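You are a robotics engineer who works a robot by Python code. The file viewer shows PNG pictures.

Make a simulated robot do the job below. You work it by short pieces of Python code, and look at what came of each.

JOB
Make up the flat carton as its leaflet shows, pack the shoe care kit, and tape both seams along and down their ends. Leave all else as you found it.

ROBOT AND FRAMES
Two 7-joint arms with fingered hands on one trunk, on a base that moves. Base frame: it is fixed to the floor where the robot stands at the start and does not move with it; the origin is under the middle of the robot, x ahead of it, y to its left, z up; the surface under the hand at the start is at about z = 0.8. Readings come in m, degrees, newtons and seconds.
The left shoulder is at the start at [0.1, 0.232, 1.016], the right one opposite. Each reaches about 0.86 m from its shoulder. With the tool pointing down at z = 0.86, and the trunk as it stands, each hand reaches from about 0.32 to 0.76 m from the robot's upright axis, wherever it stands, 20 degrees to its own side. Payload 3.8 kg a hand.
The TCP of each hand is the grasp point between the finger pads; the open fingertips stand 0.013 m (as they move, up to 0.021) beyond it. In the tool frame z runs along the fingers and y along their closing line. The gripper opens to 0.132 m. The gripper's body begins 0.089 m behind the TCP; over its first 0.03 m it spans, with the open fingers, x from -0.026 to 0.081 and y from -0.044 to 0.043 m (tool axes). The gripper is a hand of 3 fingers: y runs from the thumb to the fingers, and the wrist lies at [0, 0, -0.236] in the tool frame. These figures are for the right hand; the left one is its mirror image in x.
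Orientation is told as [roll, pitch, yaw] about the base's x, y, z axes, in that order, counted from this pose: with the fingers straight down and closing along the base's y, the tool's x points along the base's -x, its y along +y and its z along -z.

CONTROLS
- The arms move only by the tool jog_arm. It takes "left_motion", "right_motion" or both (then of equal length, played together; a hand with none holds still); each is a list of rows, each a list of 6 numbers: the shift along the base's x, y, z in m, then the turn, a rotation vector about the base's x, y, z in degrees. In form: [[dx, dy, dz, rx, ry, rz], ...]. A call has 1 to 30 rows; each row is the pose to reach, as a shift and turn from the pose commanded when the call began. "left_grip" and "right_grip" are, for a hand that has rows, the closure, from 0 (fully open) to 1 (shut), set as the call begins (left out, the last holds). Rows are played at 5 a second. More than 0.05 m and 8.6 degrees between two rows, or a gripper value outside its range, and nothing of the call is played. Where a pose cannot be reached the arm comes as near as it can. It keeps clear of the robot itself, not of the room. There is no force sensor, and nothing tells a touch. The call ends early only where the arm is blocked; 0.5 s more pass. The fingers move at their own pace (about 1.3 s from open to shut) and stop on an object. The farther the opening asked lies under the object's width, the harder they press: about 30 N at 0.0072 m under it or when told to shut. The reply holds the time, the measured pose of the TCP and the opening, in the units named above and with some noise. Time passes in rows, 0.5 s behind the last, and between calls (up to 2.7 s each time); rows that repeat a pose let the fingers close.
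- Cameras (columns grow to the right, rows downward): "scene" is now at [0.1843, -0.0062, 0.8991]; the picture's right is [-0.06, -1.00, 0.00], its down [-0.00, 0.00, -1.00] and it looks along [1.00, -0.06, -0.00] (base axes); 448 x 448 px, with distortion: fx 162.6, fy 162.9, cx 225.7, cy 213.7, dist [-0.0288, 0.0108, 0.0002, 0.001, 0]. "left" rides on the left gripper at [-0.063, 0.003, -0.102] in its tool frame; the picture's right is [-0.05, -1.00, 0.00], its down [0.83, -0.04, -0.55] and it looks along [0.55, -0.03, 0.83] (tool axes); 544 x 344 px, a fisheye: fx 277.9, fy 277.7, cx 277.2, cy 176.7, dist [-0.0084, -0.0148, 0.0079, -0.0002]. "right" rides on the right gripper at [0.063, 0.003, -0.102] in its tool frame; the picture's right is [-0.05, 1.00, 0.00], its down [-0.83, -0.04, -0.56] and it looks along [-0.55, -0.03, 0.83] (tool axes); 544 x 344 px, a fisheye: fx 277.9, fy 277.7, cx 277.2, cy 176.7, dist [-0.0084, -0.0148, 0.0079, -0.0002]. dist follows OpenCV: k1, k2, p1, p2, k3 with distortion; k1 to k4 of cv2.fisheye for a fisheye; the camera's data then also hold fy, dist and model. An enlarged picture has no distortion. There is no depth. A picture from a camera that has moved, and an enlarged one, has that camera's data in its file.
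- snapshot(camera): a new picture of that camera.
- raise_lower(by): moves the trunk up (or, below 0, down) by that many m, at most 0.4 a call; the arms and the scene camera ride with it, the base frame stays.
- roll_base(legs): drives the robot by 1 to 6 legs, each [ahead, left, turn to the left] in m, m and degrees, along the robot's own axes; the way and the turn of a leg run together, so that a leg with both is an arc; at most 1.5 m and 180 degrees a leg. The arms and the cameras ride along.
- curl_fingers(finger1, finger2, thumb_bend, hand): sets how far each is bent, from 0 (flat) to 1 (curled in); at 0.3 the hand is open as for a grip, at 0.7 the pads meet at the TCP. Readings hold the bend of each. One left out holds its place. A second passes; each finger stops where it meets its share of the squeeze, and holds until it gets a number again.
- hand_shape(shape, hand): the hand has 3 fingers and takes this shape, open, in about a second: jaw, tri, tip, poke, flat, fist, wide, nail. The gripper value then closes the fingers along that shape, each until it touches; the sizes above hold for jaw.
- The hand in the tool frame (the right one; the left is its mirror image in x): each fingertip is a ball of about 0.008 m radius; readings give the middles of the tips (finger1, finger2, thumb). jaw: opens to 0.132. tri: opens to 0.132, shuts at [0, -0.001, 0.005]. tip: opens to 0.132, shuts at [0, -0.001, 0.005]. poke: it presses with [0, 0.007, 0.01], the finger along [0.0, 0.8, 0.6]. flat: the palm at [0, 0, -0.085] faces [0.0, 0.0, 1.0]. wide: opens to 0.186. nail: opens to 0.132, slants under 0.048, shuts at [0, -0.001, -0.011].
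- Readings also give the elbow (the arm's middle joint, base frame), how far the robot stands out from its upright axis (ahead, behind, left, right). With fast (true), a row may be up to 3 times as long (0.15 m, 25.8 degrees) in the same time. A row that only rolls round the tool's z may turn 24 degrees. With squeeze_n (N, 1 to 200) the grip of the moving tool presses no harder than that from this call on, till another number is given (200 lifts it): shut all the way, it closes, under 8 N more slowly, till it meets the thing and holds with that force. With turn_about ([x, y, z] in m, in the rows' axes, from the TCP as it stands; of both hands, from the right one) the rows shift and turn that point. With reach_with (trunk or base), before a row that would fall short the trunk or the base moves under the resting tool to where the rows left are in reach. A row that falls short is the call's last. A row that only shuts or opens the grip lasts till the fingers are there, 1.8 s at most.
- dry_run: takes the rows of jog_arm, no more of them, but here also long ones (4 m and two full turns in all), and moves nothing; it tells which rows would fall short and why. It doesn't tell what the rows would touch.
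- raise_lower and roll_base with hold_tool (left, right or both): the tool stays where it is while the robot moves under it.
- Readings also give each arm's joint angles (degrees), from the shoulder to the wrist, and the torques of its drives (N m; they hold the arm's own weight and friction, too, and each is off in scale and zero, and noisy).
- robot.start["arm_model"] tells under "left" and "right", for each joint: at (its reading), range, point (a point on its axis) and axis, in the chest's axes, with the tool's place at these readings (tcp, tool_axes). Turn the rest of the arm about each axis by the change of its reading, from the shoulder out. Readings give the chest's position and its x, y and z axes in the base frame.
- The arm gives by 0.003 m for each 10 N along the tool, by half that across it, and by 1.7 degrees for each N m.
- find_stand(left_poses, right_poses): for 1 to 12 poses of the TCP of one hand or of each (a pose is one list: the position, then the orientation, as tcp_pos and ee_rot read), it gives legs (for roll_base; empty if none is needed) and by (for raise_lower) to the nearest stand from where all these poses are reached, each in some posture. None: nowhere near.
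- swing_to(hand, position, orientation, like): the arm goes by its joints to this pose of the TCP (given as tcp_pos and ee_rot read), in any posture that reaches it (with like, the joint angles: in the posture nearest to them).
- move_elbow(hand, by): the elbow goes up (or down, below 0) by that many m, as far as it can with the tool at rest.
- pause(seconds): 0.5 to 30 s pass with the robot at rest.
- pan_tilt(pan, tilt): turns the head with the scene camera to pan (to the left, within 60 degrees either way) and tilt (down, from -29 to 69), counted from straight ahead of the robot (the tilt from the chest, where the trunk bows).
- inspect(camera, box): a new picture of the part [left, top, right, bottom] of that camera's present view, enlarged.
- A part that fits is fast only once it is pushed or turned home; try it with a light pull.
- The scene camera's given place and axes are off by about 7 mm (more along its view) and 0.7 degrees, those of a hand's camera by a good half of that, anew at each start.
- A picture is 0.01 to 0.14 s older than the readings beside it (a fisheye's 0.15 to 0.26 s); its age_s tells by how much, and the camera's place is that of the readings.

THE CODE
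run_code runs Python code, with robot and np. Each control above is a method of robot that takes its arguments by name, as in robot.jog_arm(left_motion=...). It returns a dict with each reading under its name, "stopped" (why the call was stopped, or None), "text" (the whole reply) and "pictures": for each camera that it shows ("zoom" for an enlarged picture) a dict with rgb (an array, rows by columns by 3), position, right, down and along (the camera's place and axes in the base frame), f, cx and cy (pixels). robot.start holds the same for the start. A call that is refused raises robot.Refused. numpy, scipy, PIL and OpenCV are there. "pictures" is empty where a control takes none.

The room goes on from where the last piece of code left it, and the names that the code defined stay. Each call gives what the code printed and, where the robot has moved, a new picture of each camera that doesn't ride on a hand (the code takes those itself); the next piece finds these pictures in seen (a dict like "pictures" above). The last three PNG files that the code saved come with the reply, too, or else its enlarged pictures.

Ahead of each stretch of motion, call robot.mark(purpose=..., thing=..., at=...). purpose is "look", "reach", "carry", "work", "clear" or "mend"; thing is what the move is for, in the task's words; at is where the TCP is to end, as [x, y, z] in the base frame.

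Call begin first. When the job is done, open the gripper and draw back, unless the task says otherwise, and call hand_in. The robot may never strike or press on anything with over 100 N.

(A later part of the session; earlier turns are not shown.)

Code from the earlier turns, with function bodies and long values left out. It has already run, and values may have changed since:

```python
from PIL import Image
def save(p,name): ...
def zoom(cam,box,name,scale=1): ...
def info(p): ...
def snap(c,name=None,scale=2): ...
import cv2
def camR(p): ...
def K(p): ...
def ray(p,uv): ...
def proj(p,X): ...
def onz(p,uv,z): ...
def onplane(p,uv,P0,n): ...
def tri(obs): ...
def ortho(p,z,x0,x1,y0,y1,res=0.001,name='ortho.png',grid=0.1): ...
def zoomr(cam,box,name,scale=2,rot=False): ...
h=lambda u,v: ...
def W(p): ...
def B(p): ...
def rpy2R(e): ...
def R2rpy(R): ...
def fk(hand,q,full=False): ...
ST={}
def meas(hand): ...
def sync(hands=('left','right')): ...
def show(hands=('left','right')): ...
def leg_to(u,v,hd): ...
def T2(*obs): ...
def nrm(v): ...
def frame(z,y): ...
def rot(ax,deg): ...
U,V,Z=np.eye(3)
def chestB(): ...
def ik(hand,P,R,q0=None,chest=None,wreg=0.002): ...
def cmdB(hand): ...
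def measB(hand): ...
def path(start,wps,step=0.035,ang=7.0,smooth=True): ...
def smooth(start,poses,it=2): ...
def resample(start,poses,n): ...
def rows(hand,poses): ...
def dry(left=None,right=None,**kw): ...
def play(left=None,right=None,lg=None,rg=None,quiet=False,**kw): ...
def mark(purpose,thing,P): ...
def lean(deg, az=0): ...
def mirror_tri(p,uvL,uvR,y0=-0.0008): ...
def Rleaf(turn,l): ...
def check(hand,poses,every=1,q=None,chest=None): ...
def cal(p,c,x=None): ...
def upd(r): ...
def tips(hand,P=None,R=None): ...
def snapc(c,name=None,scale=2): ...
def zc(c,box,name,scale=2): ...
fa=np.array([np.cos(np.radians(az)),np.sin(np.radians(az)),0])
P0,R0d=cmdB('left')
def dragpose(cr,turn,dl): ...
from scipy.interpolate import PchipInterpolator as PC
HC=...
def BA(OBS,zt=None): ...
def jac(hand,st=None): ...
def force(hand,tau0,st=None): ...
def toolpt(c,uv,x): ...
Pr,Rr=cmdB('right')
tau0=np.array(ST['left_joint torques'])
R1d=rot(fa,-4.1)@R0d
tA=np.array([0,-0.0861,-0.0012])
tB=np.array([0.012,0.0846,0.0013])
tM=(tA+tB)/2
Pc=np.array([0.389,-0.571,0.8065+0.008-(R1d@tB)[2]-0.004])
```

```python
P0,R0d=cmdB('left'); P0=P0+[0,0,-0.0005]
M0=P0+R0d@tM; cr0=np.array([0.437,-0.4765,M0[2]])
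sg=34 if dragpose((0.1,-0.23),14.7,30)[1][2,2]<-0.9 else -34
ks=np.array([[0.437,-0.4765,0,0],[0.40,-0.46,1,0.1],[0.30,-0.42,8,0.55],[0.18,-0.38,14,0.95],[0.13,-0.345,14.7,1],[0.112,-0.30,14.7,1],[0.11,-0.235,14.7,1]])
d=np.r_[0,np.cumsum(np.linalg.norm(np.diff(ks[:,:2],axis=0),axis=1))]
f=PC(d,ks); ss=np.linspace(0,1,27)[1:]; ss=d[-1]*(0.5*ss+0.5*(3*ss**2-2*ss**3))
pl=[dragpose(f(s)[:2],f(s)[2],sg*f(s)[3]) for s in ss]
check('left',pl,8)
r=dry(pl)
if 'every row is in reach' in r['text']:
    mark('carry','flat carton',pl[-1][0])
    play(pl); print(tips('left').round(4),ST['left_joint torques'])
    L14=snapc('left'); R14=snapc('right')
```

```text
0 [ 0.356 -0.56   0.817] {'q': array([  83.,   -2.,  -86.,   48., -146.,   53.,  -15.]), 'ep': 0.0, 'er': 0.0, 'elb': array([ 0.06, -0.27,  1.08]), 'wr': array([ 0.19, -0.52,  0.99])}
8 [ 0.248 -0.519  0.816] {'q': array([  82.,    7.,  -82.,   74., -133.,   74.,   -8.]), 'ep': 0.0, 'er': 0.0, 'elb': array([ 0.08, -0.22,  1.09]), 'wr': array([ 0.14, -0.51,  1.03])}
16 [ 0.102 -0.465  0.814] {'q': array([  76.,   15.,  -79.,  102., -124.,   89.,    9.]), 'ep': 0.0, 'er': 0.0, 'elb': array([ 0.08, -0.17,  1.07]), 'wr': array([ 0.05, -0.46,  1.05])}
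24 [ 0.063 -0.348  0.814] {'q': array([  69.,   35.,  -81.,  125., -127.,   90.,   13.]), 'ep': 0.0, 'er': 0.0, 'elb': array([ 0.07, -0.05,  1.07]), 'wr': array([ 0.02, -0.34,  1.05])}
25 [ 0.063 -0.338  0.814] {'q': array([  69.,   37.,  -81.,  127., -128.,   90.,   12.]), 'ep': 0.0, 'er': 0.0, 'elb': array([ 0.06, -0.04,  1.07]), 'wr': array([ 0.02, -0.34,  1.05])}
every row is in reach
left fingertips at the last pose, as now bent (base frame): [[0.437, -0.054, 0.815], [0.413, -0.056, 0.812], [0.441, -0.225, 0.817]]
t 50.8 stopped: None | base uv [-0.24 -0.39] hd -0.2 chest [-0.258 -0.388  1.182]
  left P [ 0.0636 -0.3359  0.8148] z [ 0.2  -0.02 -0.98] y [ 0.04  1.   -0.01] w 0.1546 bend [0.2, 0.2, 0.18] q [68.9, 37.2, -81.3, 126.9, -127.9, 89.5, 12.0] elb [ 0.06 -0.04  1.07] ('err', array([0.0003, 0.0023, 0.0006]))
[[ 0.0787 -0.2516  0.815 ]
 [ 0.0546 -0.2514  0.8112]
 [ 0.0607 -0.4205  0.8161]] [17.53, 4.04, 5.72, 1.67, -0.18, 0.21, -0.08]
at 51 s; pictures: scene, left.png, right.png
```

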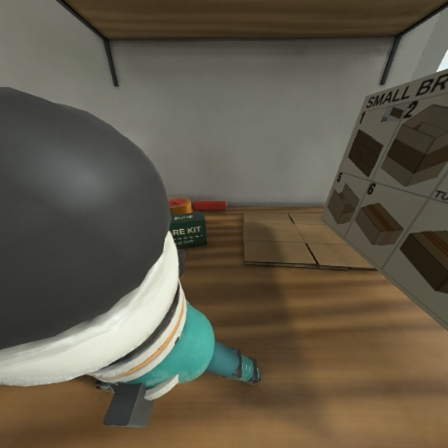

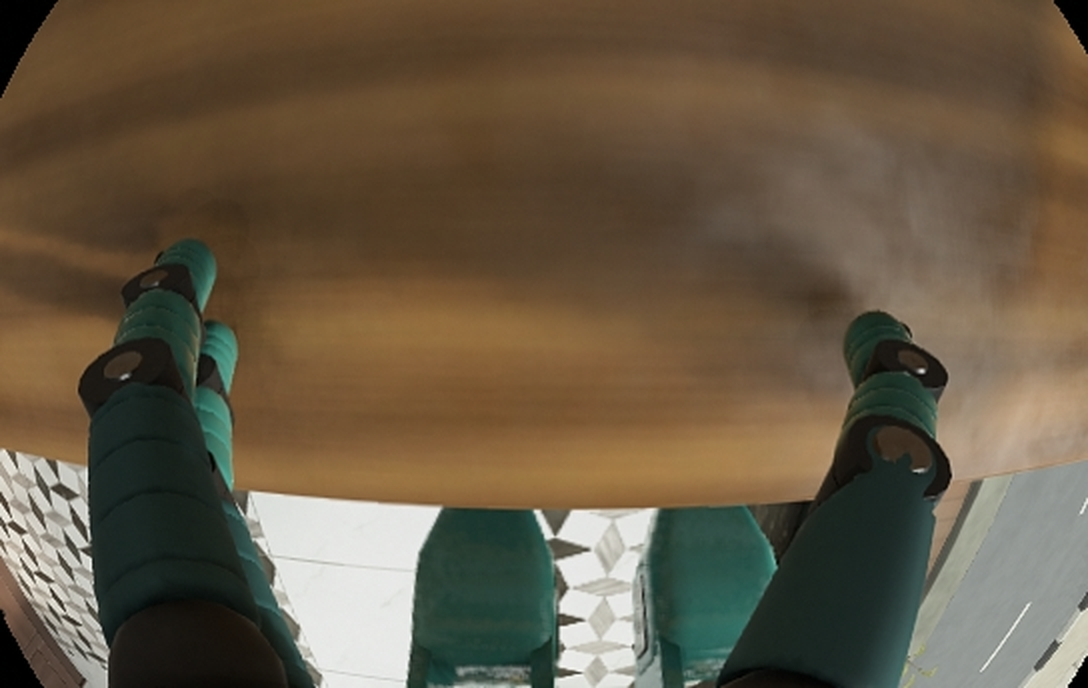

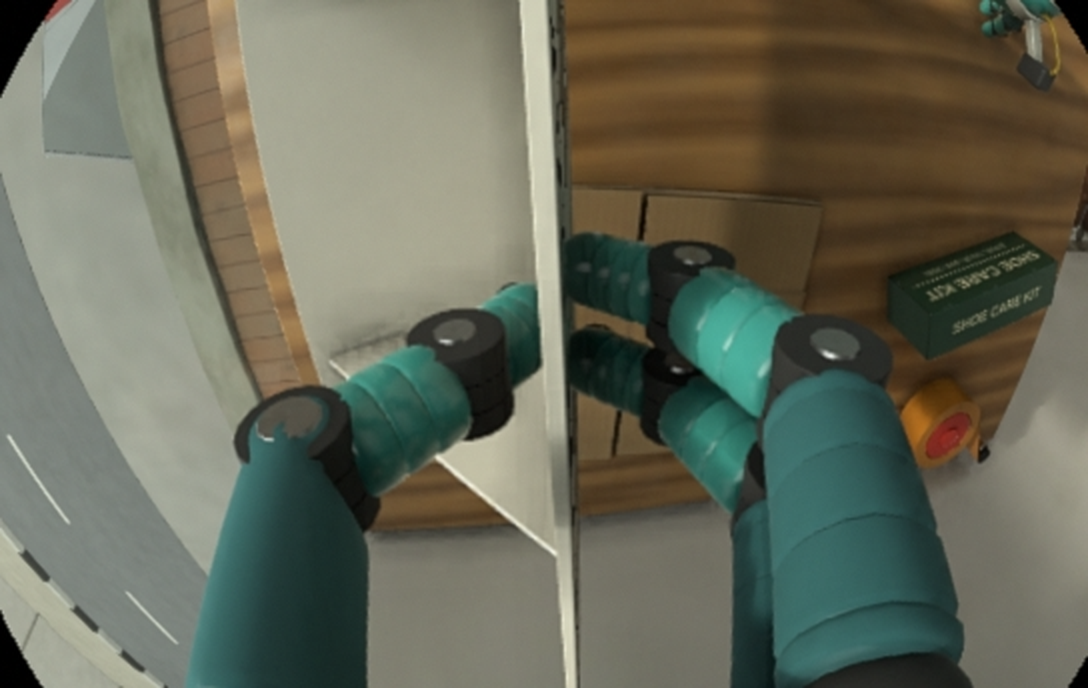

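```python
Z14=zc('scene',[235,190,385,290],'a.png')
def orthoB(p,z,u0,u1,v0,v1,res=0.0007,name='ortho.png',grid=0.05):
    us=np.arange(u1,u0,-res); vs=np.arange(v1,v0,-res); X,Y=np.meshgrid(us,vs,indexing='ij')
    u=proj(p,W(np.c_[X.ravel(),Y.ravel(),np.full(X.size,z)])).reshape(len(us),len(vs),2).astype('float32')
    im=np.ascontiguousarray(cv2.remap(np.asarray(p['rgb']).astype('uint8'),u[...,0],u[...,1],cv2.INTER_CUBIC)); ov=im.copy()
    for x in np.arange(np.ceil(u0/grid)*grid,u1,grid):
        r=int(round((u1-x)/res)); cv2.line(ov,(0,r),(im.shape[1],r),(0,255,255),1)
        for I in(im,ov): cv2.putText(I,'%.2f'%x,(2,r-2),0,0.4,(255,255,0),1)
    for y in np.arange(np.ceil(v0/grid)*grid,v1,grid):
        c=int(round((v1-y)/res)); cv2.line(ov,(c,0),(c,im.shape[0]),(0,255,255),1)
        for I in(im,ov): cv2.putText(I,'%.2f'%y,(c+2,12),0,0.4,(255,255,0),1)
    Image.fromarray(cv2.addWeighted(im,0.75,ov,0.25,0)).save(name)
orthoB(Z14,0.809,0.15,0.65,-0.95,-0.3,name='b.png')
```

```text
at 51 s; pictures: a.png, b.png
```

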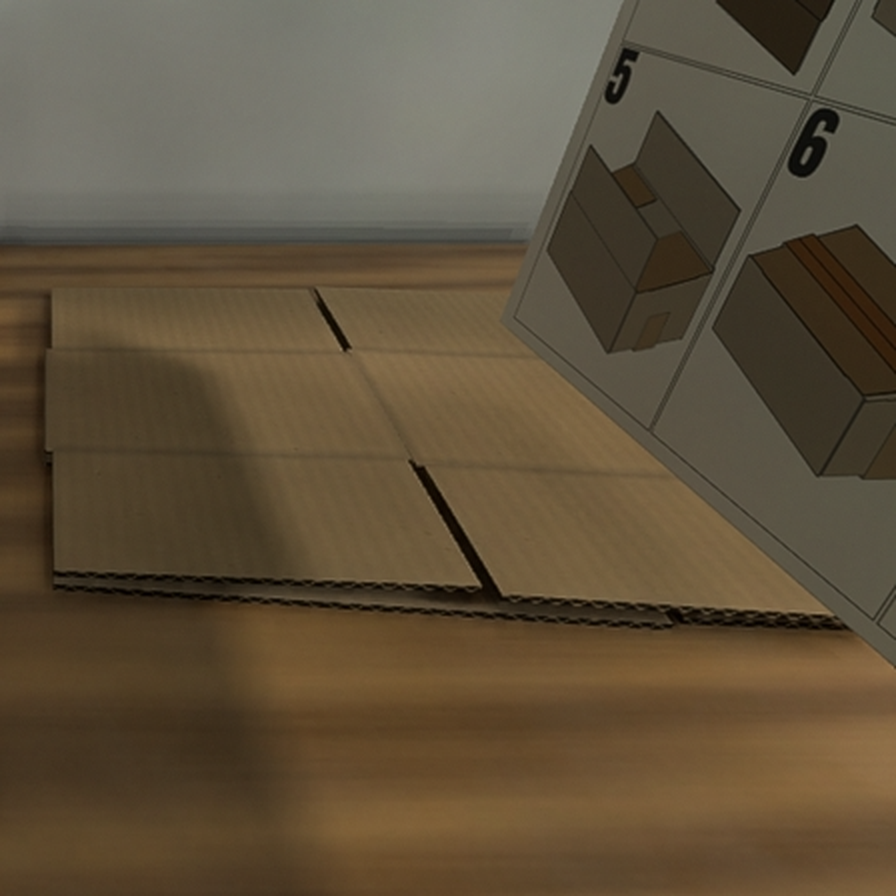

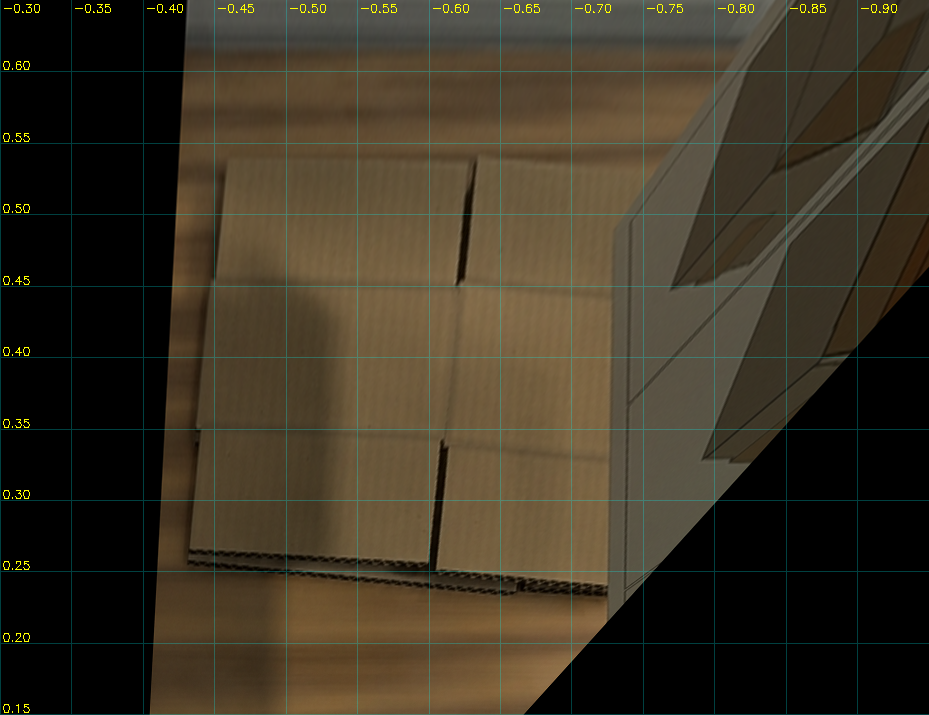

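```python
def two_tip_pose(tA,tB,TA,TB,ln):
    """pose that puts tool points tA,tB at TA,TB (direction and midpoint), tool leaning ln degrees away from the robot"""
    a=nrm(tB-tA); A=nrm(np.array(TB)-np.array(TA))
    zt=nrm(np.array([0,0,1.])-a*a[2]); fw=nrm(np.cross(A,Z)); dn=nrm(np.cross(A,fw)); 
    if dn[2]>0: dn=-dn
    if fw[0]<0: fw=-fw
    zw=np.cos(np.radians(ln))*dn+np.sin(np.radians(ln))*fw
    R=np.c_[A,zw,np.cross(A,zw)]@np.c_[a,zt,np.cross(a,zt)].T
    return (np.array(TA)+np.array(TB))/2-R@(tA+tB)/2,R
a_=rot(Z,-5.5)@U; b_=rot(Z,-5.5)@-V
F=np.array([0.352,-0.437,0.8142])+0.095*a_+0.018*b_
yd=rot(Z,-30)@V; T=F-0.171*yd; T[2]=0.821
Pc,R0d=two_tip_pose(tA,tB,T,F,45); Pc[2]-=0.0045; print(Pc,R0d[:,2],T,F)
pl=smooth(cmdB('left'),path(cmdB('left'),[([0.13,-0.39,0.87],frame(lean(22,-15),V),0.03),([0.34,-0.505,0.86],R0d),(Pc+[0,0,0.018],R0d,0.025)]),1)
M0=Pc+R0d@tM; cr0=np.array([0.352,-0.437,M0[2]])
ks=np.array([[0.352,-0.437,0,0],[0.25,-0.41,3,0.0],[0.15,-0.365,5.5,0],[0.118,-0.32,5.5,0],[0.112,-0.265,5.5,0]])
d=np.r_[0,np.cumsum(np.linalg.norm(np.diff(ks[:,:2],axis=0),axis=1))]
f=PC(d,ks); ss=np.linspace(0,1,21)[1:]; ss=d[-1]*(0.5*ss+0.5*(3*ss**2-2*ss**3))
pd2=[dragpose(f(s)[:2],f(s)[2],0) for s in ss]
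r=dry(pl+[(Pc,R0d)]+pd2[2::3]+pd2[-1:])
if 'every row is in reach' in r['text']:
    mark('mend','flat carton',Pc)
    play(pl); tau0=np.array(ST['left_joint torques'])
    play(path(cmdB('left'),[(Pc,R0d,0.006)])); print(tips('left').round(4),force('left',tau0))
    L15=snapc('left')
```

```text
[ 0.40600005 -0.53975208  0.81739174] [ 0.60555848 -0.36520461 -0.70705341] [ 0.35933742 -0.61211282  0.821     ] [ 0.44483742 -0.46402248  0.8142    ]
left hand would fall short: row 22, 23 (row 22: joint 5 at its end (1 is at the shoulder); short by 0.03 m and 0.0 degrees; another posture of the arm reaches the last pose; with reach_with the robot looks for a place from which the rows are in reach)
left fingertips at the last pose, as now bent (base frame): [[0.585, -0.072, 0.827], [0.568, -0.067, 0.81], [0.519, -0.229, 0.816]]
at 51 s; pictures: scene
```

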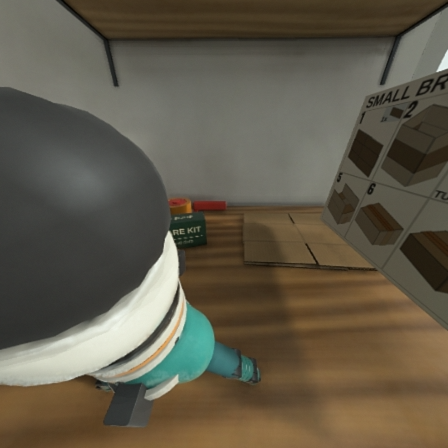

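```python
Pc,R0d=two_tip_pose(tA,tB,T,F,40); Pc[2]-=0.005
pl=smooth(cmdB('left'),path(cmdB('left'),[([0.13,-0.39,0.87],frame(lean(20,-15),V),0.03),([0.34,-0.505,0.86],R0d),(Pc+[0,0,0.018],R0d,0.025)]),1)
M0=Pc+R0d@tM; cr0=np.array([0.352,-0.437,M0[2]])
sg=8 if dragpose((0.1,-0.23),0,8)[1][2,2]<R0d[2,2] else -8
ks[:,3]=[0,0.2,0.7,1,1]; f=PC(d,ks)
pd2=[dragpose(f(s)[:2],f(s)[2],sg*f(s)[3]) for s in ss]
r=dry(pl+[(Pc,R0d)]+pd2[2::3]+pd2[-1:])
if 'every row is in reach' in r['text']:
    mark('mend','flat carton',Pc)
    play(pl); tau0=np.array(ST['left_joint torques'])
    play(path(cmdB('left'),[(Pc,R0d,0.006)])); print(tips('left').round(4),force('left',tau0))
    L15=snapc('left')
```

```text
every row is in reach
left fingertips at the last pose, as now bent (base frame): [[0.588, -0.073, 0.822], [0.568, -0.067, 0.81], [0.519, -0.229, 0.816]]
t 54.3 stopped: None | base uv [-0.24 -0.39] hd -0.2 chest [-0.258 -0.389  1.182]
  left P [ 0.4053 -0.537   0.8354] z [ 0.55 -0.33 -0.77] y [0.53 0.85 0.02] w 0.1546 bend [0.2, 0.2, 0.18] q [84.4, 2.0, -78.8, 36.9, -119.8, 39.0, -58.5] elb [ 0.08 -0.25  1.1 ] ('err', array([-0.001 ,  0.003 ,  0.0009]))
t 55.3 stopped: None | base uv [-0.24 -0.39] hd -0.2 chest [-0.26  -0.388  1.183]
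  left P [ 0.406  -0.5374  0.8219] z [ 0.55 -0.34 -0.76] y [0.53 0.85 0.01] w 0.1558 bend [0.2, 0.2, 0.18] q [83.1, -0.4, -78.6, 32.2, -118.6, 36.4, -61.5] elb [ 0.07 -0.26  1.09] ('err', array([-0.0003,  0.0026,  0.0054]))
[[ 0.4594 -0.4701  0.8301]
 [ 0.444  -0.4608  0.8154]
 [ 0.3599 -0.6083  0.8224]] [-2.5  5.4 16.7 -0.3  0.1  0. ]
at 55 s; pictures: scene, left.png
```

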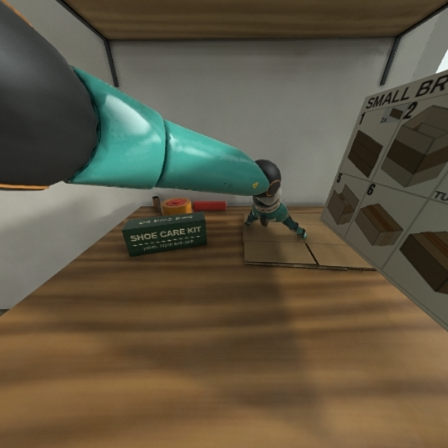

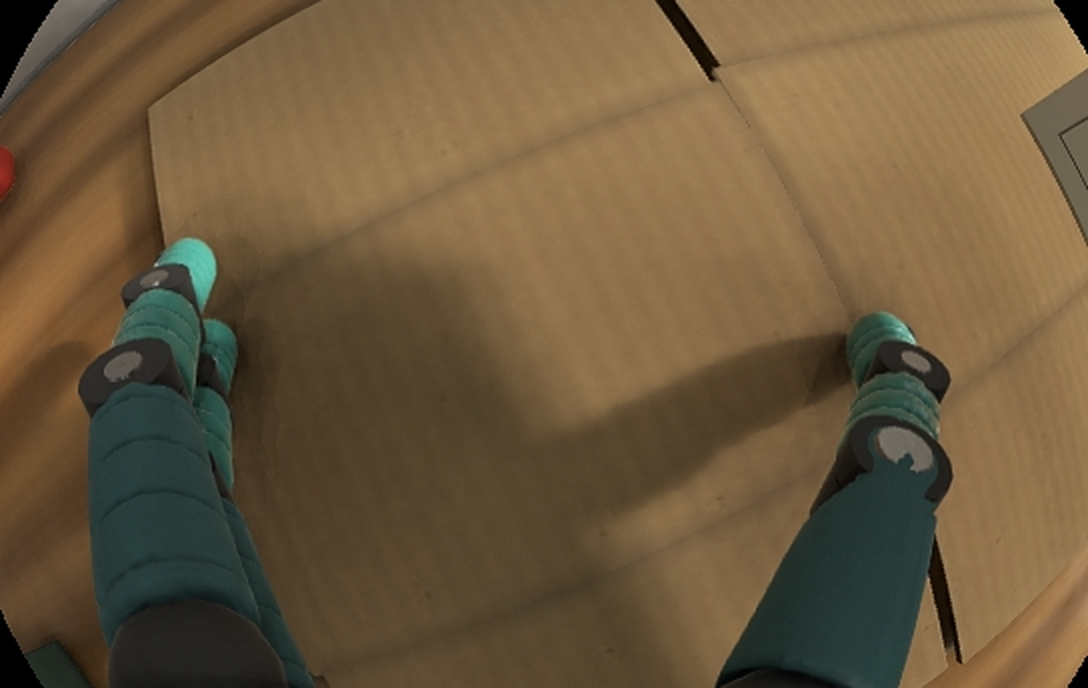

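```python
mark('carry','flat carton',pd2[-1][0])
play(pd2[:10]); print(tips('left').round(4),ST['left_joint torques'])
L16=snapc('left')
```

```text
t 57.7 stopped: None | base uv [-0.24 -0.39] hd -0.2 chest [-0.26  -0.389  1.181]
  left P [ 0.257  -0.4887  0.8207] z [ 0.53 -0.28 -0.8 ] y [0.47 0.88 0.  ] w 0.156 bend [0.2, 0.17, 0.16] q [77.4, 21.2, -84.1, 90.7, -145.2, 62.1, -17.6] elb [ 0.09 -0.14  1.08] ('err', array([ 0.0001, -0.0004,  0.0045]))
[[ 0.3054 -0.4176  0.8278]
 [ 0.2885 -0.4062  0.8143]
 [ 0.2155 -0.5637  0.8221]] [19.38, 2.54, 4.3, 1.23, 0.15, 0.32, -0.3]
at 58 s; pictures: scene, left.png
```

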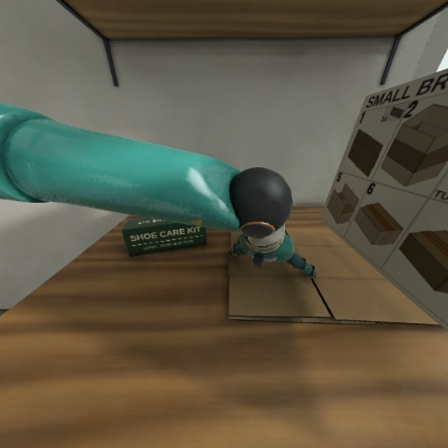

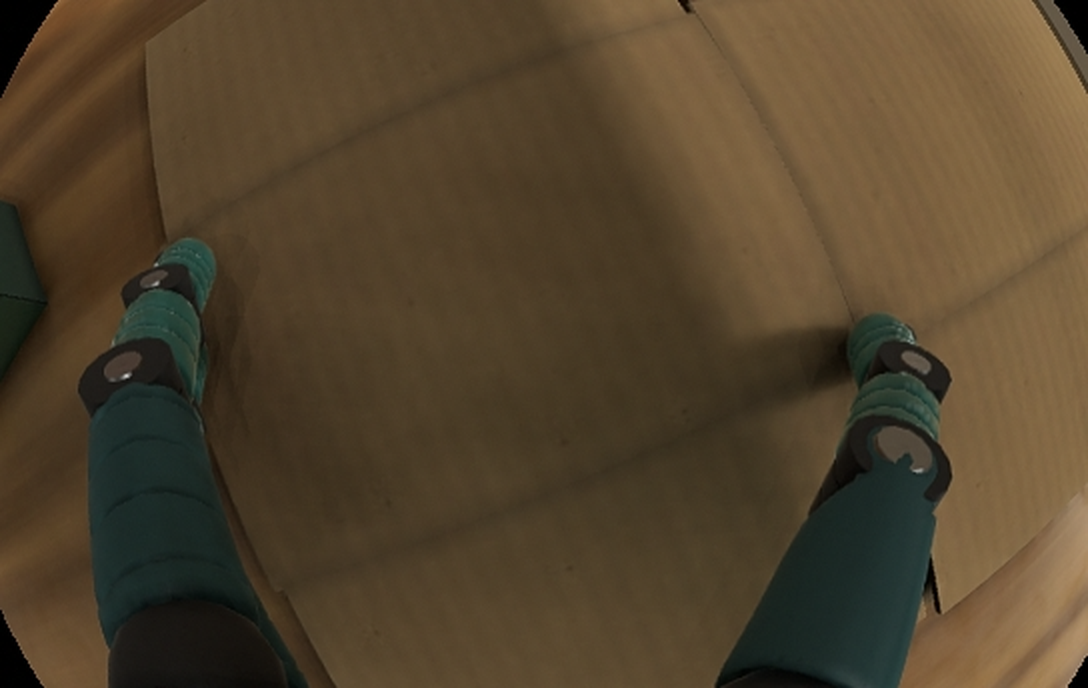

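```python
P0,R0d=cmdB('left'); M0=P0+R0d@tM; cr0=np.array([0,0,M0[2]]); cr0[:2]=M0[:2]
pd3=[dragpose(M0[:2]+np.array([-0.125,0.035])*t,1.0*t,sg*1.2*t) for t in (0.06,0.15,0.26,0.38,0.5,0.62,0.74,0.85,0.94,1)]
r=dry(pd3)
if 'every row is in reach' in r['text']:
    mark('carry','flat carton',pd3[-1][0])
    play(pd3); print(tips('left').round(4),ST['left_joint torques'])
    L17=snapc('left'); R17=snapc('right')
```

```text
every row is in reach
left fingertips at the last pose, as now bent (base frame): [[0.556, -0.169, 0.822], [0.536, -0.16, 0.812], [0.486, -0.326, 0.817]]
t 60.2 stopped: None | base uv [-0.24 -0.39] hd -0.2 chest [-0.26  -0.389  1.181]
  left P [ 0.1341 -0.4535  0.8186] z [ 0.41 -0.21 -0.89] y [0.46 0.89 0.  ] w 0.158 bend [0.2, 0.2, 0.16] q [75.0, 24.8, -85.3, 112.2, -141.4, 78.1, -8.5] elb [ 0.08 -0.12  1.08] ('err', array([ 0.0017, -0.0001,  0.0032]))
[[ 0.1826 -0.3824  0.8241]
 [ 0.1639 -0.3737  0.8127]
 [ 0.0931 -0.5312  0.8205]] [14.46, 1.12, 2.63, 1.54, 1.14, -0.52, -0.14]
at 60 s; pictures: scene, left.png, right.png
```

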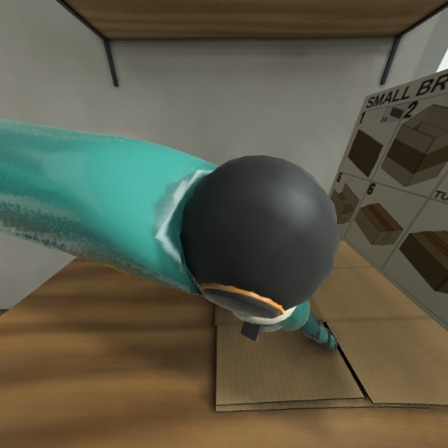

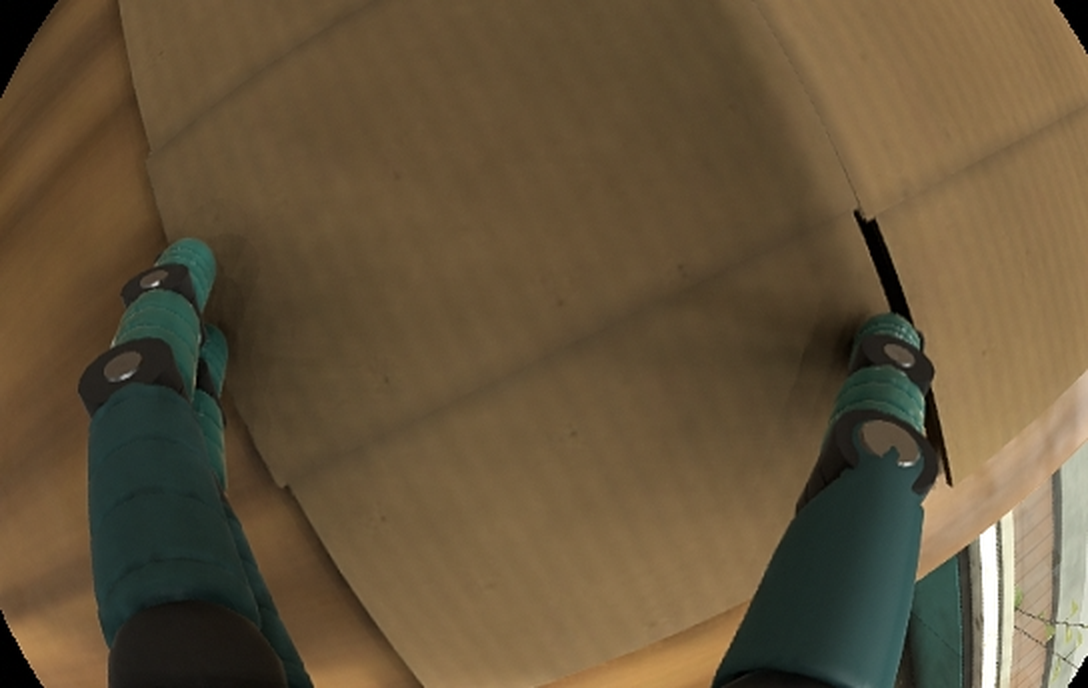

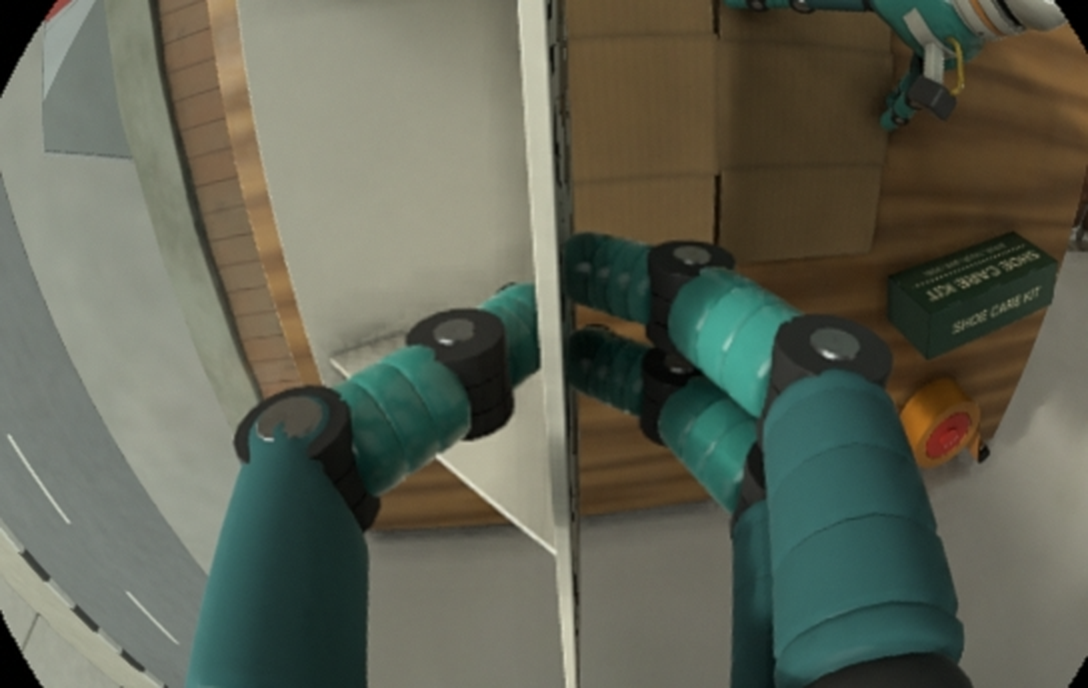

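```python
P0,R0d=cmdB('left'); P0=P0+[0,0,-0.0015]; M0=P0+R0d@tM; cr0=M0.copy()
pd4=[dragpose(M0[:2]+np.array([-0.035*min(1,1.6*t),0.125*t]),0,0) for t in (0.04,0.12,0.23,0.36,0.5,0.64,0.77,0.88,0.96,1)]
r=dry(pd4)
if 'every row is in reach' in r['text']:
    mark('carry','flat carton',pd4[-1][0])
    play(pd4); print(tips('left').round(4),ST['left_joint torques'])
    L18=snapc('left'); R18=snapc('right')
```

```text
every row is in reach
left fingertips at the last pose, as now bent (base frame): [[0.505, -0.05, 0.82], [0.486, -0.042, 0.808], [0.435, -0.208, 0.815]]
t 62.7 stopped: None | base uv [-0.24 -0.39] hd -0.2 chest [-0.26  -0.39   1.181]
  left P [ 0.0967 -0.3278  0.8139] z [ 0.4  -0.21 -0.89] y [0.46 0.89 0.  ] w 0.1583 bend [0.2, 0.2, 0.16] q [69.4, 46.8, -90.2, 132.9, -148.7, 74.7, -6.9] elb [0.05 0.01 1.09] ('err', array([-0.0007,  0.0006,  0.    ]))
[[ 0.1455 -0.2568  0.819 ]
 [ 0.1265 -0.2473  0.8091]
 [ 0.0554 -0.4053  0.816 ]] [15.72, 5.4, 4.24, 1.38, -0.14, 0.6, -0.17]
at 63 s; pictures: scene, left.png, right.png
```

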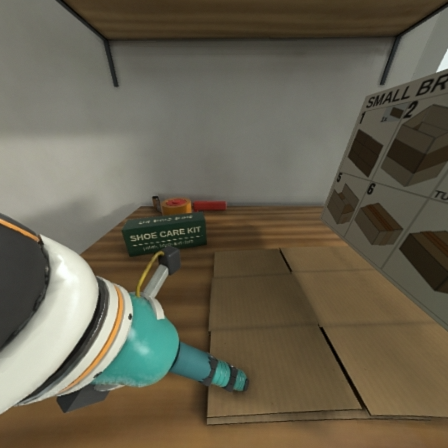

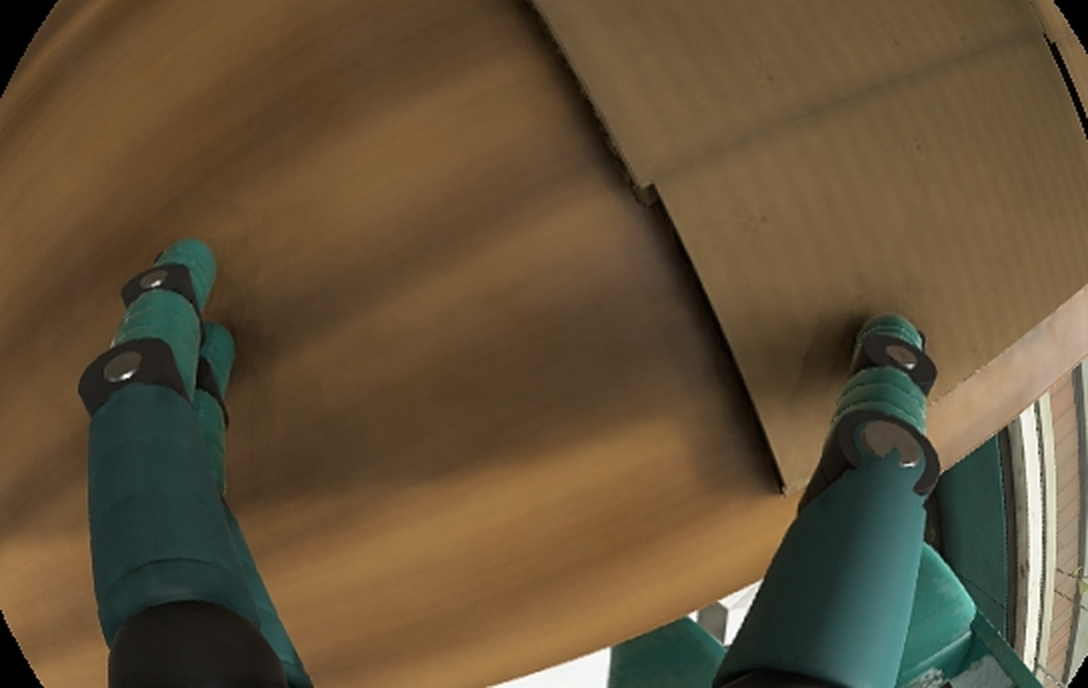

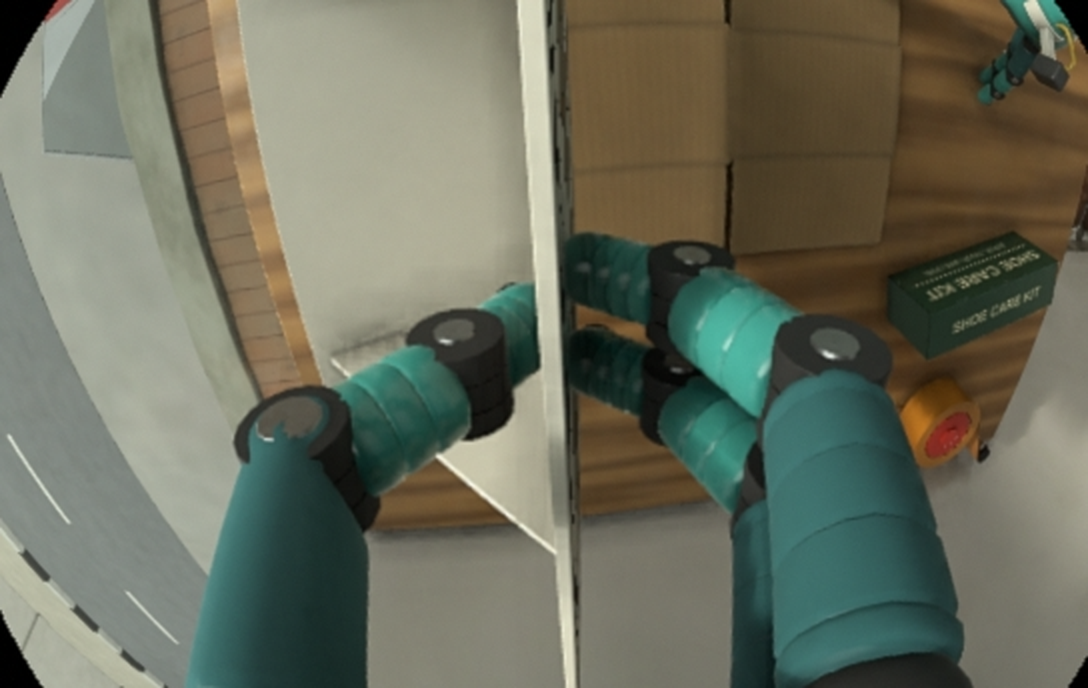

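```python
Rblk=frame([0,-np.sin(np.radians(50)),-np.cos(np.radians(50))],U)
for y in (U,-U):
  for azm in(-90,-70,-55):
    z=lean(55,azm); yy=np.cross(Z,z)*(1 if y[0]>0 else -1)
    print(y,azm,ik('left',[0.16,-0.24,0.82],frame(z,yy)))
pr=smooth(cmdB('right'),path(cmdB('right'),[([0.33,-0.66,1.115],Rleaf(135,25),0.025),([0.47,-0.69,1.09],Rleaf(180,48),0.025)],ang=5))
check('right',pr,4); r=dry(None,pr)
```

```text
[1. 0. 0.] -90 {'q': array([  86.,   64., -124.,   96., -164.,  -34.,  -46.]), 'ep': 0.0, 'er': 0.0, 'elb': array([0.02, 0.07, 1.2 ]), 'wr': array([ 0.16, -0.05,  0.96])}
[1. 0. 0.] -70 {'q': array([  68.,   74., -102.,  111., -164.,  -10.,  -43.]), 'ep': 0.0, 'er': 0.0, 'elb': array([-0.04,  0.12,  1.16]), 'wr': array([ 0.09, -0.06,  0.96])}
[1. 0. 0.] -55 {'q': array([  45.,   74.,  -76.,  120., -164.,   10.,  -44.]), 'ep': 0.0, 'er': 0.0, 'elb': array([-0.09,  0.14,  1.11]), 'wr': array([ 0.05, -0.08,  0.96])}
[-1. -0. -0.] -90 {'q': array([ 31.,  56., -38.,  96., -68.,  58.,  14.]), 'ep': 0.0, 'er': 0.0, 'elb': array([-0.1 ,  0.1 ,  1.01]), 'wr': array([ 0.16, -0.05,  0.96])}
[-1. -0. -0.] -70 {'q': array([ 27.,  65., -46., 110., -79.,  30.,  37.]), 'ep': 0.0, 'er': 0.0, 'elb': array([-0.12,  0.13,  1.04]), 'wr': array([ 0.09, -0.06,  0.96])}
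[-1. -0. -0.] -55 {'q': array([  10.,   52.,  -26.,  119., -115.,   39.,   67.]), 'ep': 0.0, 'er': 0.0, 'elb': array([-0.19,  0.1 ,  0.97]), 'wr': array([ 0.05, -0.08,  0.96])}
0 [ 0.195 -0.687  1.124] {'q': array([106.,  84., -79.,  99., 115., -92., -45.]), 'ep': 0.0, 'er': 0.0, 'elb': array([-0.05, -0.88,  1.31]), 'wr': array([ 0.19, -0.72,  1.36])}
4 [ 0.255 -0.675  1.12 ] {'q': array([104.,  80., -79.,  91., 115., -84., -33.]), 'ep': 0.0, 'er': 0.0, 'elb': array([-0.03, -0.87,  1.3 ]), 'wr': array([ 0.22, -0.73,  1.35])}
8 [ 0.315 -0.663  1.116] {'q': array([102.,  76., -79.,  84., 113., -74., -19.]), 'ep': 0.0, 'er': 0.0, 'elb': array([-0.01, -0.86,  1.29]), 'wr': array([ 0.25, -0.73,  1.33])}
12 [ 0.368 -0.668  1.108] {'q': array([101.,  74., -82.,  83., 105., -62.,  -2.]), 'ep': 0.0, 'er': 0.0, 'elb': array([-0.01, -0.86,  1.29]), 'wr': array([ 0.26, -0.73,  1.31])}
16 [ 0.419 -0.679  1.099] {'q': array([101.,  71., -86.,  83.,  91., -51.,  20.]), 'ep': 0.0, 'er': 0.0, 'elb': array([ 0.  , -0.85,  1.28]), 'wr': array([ 0.27, -0.72,  1.28])}
20 [ 0.47 -0.69  1.09] {'q': array([100.,  65., -89.,  78.,  72., -46.,  48.]), 'ep': 0.0, 'er': 0.0, 'elb': array([ 0.03, -0.82,  1.27]), 'wr': array([ 0.29, -0.69,  1.25])}
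every row is in reach
right fingertips at the last pose, as now bent (base frame): [[0.891, -0.425, 1.093], [0.893, -0.449, 1.092], [0.882, -0.438, 1.083]]
at 63 s; pictures: scene
```

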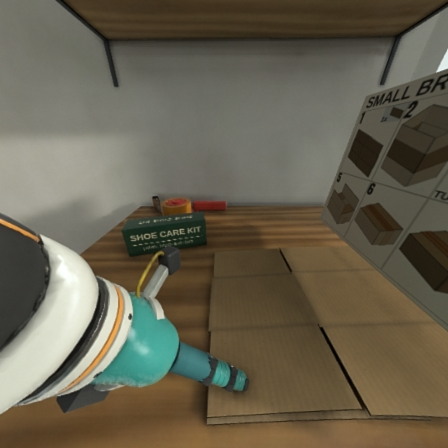

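```python
def Rside(l,azm,sgn=1):
    z=lean(l,azm); return frame(z,sgn*np.cross(Z,z))
for l,azm in((55,-90),(60,-90),(55,-75)):
    pl=smooth(cmdB('left'),path(cmdB('left'),[([0.11,-0.30,0.86],Rside(30,-45)),([0.16,-0.24,0.85],Rside(l,azm)),([0.16,-0.25,0.82],None)]),1)
    print(l,azm,len(pl)); r=dry(pl)
```

```text
55 -90 12
every row is in reach
left fingertips at the last pose, as now bent (base frame): [[0.603, -0.036, 0.83], [0.601, -0.022, 0.81], [0.431, -0.05, 0.821]]
60 -90 12
every row is in reach
left fingertips at the last pose, as now bent (base frame): [[0.603, -0.035, 0.831], [0.601, -0.023, 0.81], [0.431, -0.05, 0.821]]
55 -75 10
every row is in reach
left fingertips at the last pose, as now bent (base frame): [[0.599, -0.014, 0.83], [0.594, -0.001, 0.81], [0.436, -0.072, 0.821]]
at 63 s; pictures: scene
```

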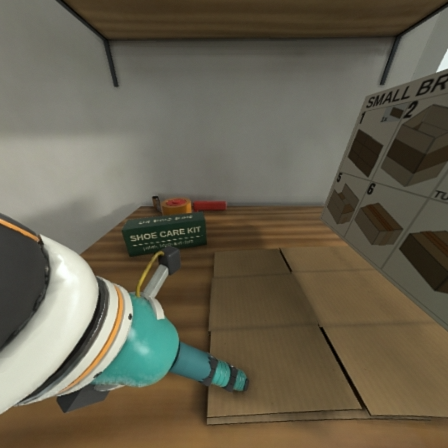

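```python
Rblk=Rside(58,-90)
pl=smooth(cmdB('left'),path(cmdB('left'),[([0.10,-0.32,0.845],None,0.016),([0.12,-0.28,0.865],Rside(33,-50)),([0.165,-0.235,0.85],Rblk)],ang=5),1)
pl=pl+[pl[-1]]*(len(pr)-len(pl)) if len(pl)<len(pr) else pl
mark('carry','leaflet that stands in the way',pr[-1][0])
play(pl,pr,lg=0.5); print(ST['stands out'])
R19=snapc('right'); L19=snapc('left'); S19=cal(robot.snapshot(camera='scene')['pictures']['scene'],'scene')
Z19=zc('scene',[235,130,405,270],'a.png')
```

```text
t 67.4 stopped: None | base uv [-0.24 -0.39] hd -0.2 chest [-0.257 -0.389  1.181]
  left P [ 0.1633 -0.2353  0.8503] z [ 0.   -0.85 -0.53] y [ 1. -0.  0.] w 0.0661 bend [0.5, 0.5, 0.5] q [99.6, 59.3, -142.6, 97.1, -141.7, -43.5, -62.6] elb [0.04 0.03 1.24] ('err', array([-0.0017, -0.0003,  0.0003]))
  right P [ 0.4725 -0.6913  1.088 ] z [ 0.74  0.   -0.67] y [ 0.67 -0.    0.74] w 0.0 bend [0.73, 0.73, 0.75] q [100.7, 65.5, -90.3, 78.2, 72.8, -45.3, 47.6] elb [ 0.03 -0.82  1.27] ('err', array([ 0.0025, -0.0013, -0.002 ]))
[0.734, 0.28, 0.499, 0.51]
at 67 s; pictures: scene, right.png, left.png, a.png
```

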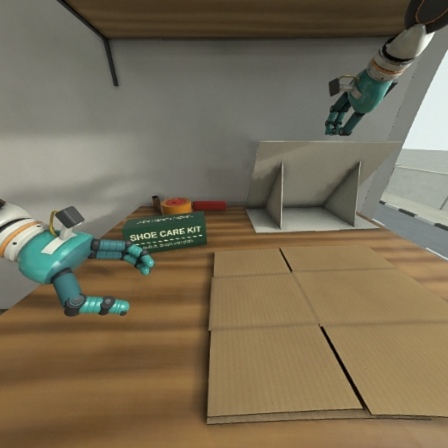

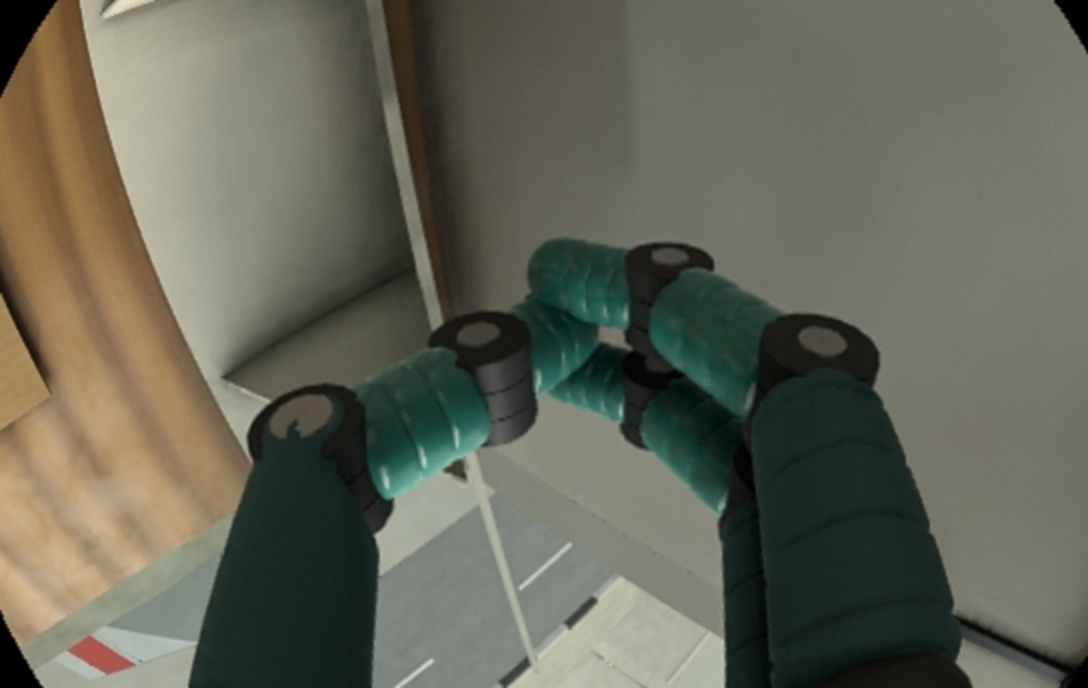

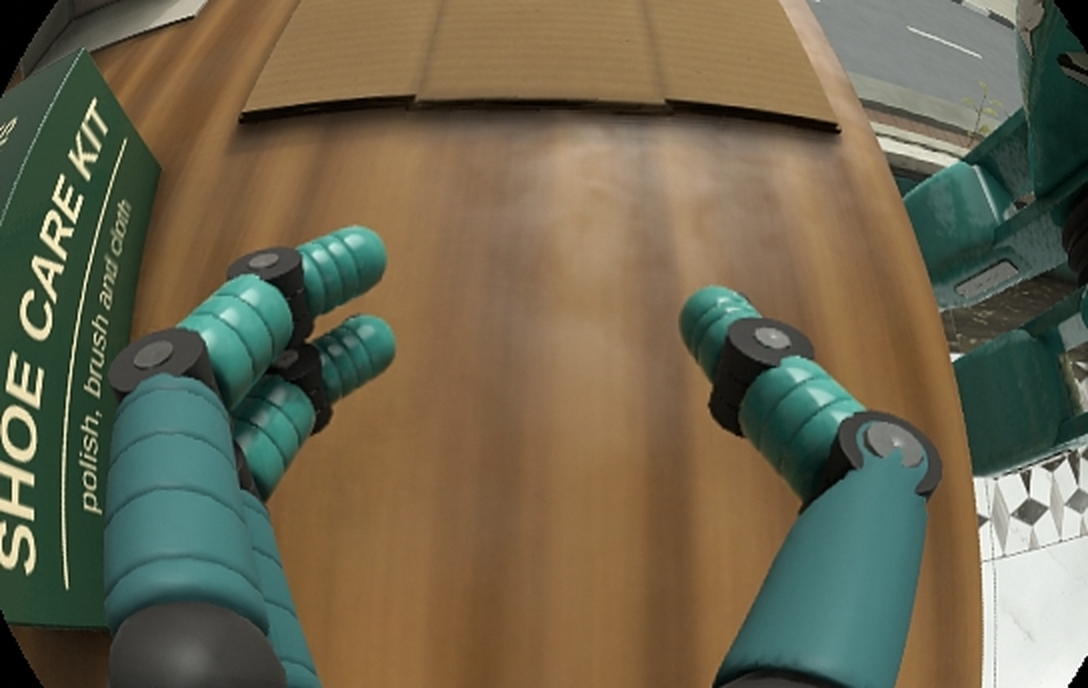

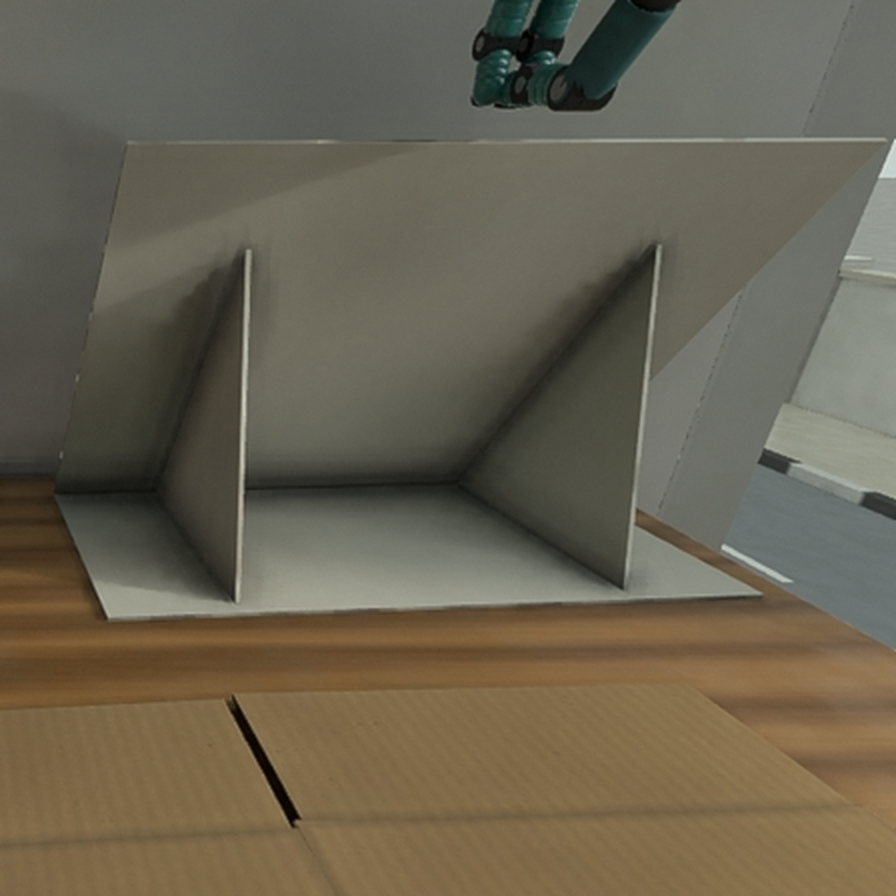

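```python
TZ=0.80
print('leaflet base near',B(onz(Z19,[h(105,617),h(762,595),h(54,492),h(460,484)],0.803)).round(3))
print('top',B(onz(Z19,[h(126,141),h(888,140)],1.065)).round(3))
Z20=zc('scene',[195,235,448,425],'a.png'); Z20l=zc('left',[110,10,430,110],'b.png')
orthoB(S19,0.809,-0.02,0.65,-0.95,-0.05,name='c.png',res=0.0008)
```

```text
leaflet base near [[ 0.404 -0.482  0.803]
 [ 0.43  -0.903  0.803]
 [ 0.6   -0.473  0.803]
 [ 0.616 -0.813  0.803]]
top [[ 0.551 -0.5    1.065]
 [ 0.574 -1.007  1.065]]
at 67 s; pictures: a.png, b.png, c.png
```

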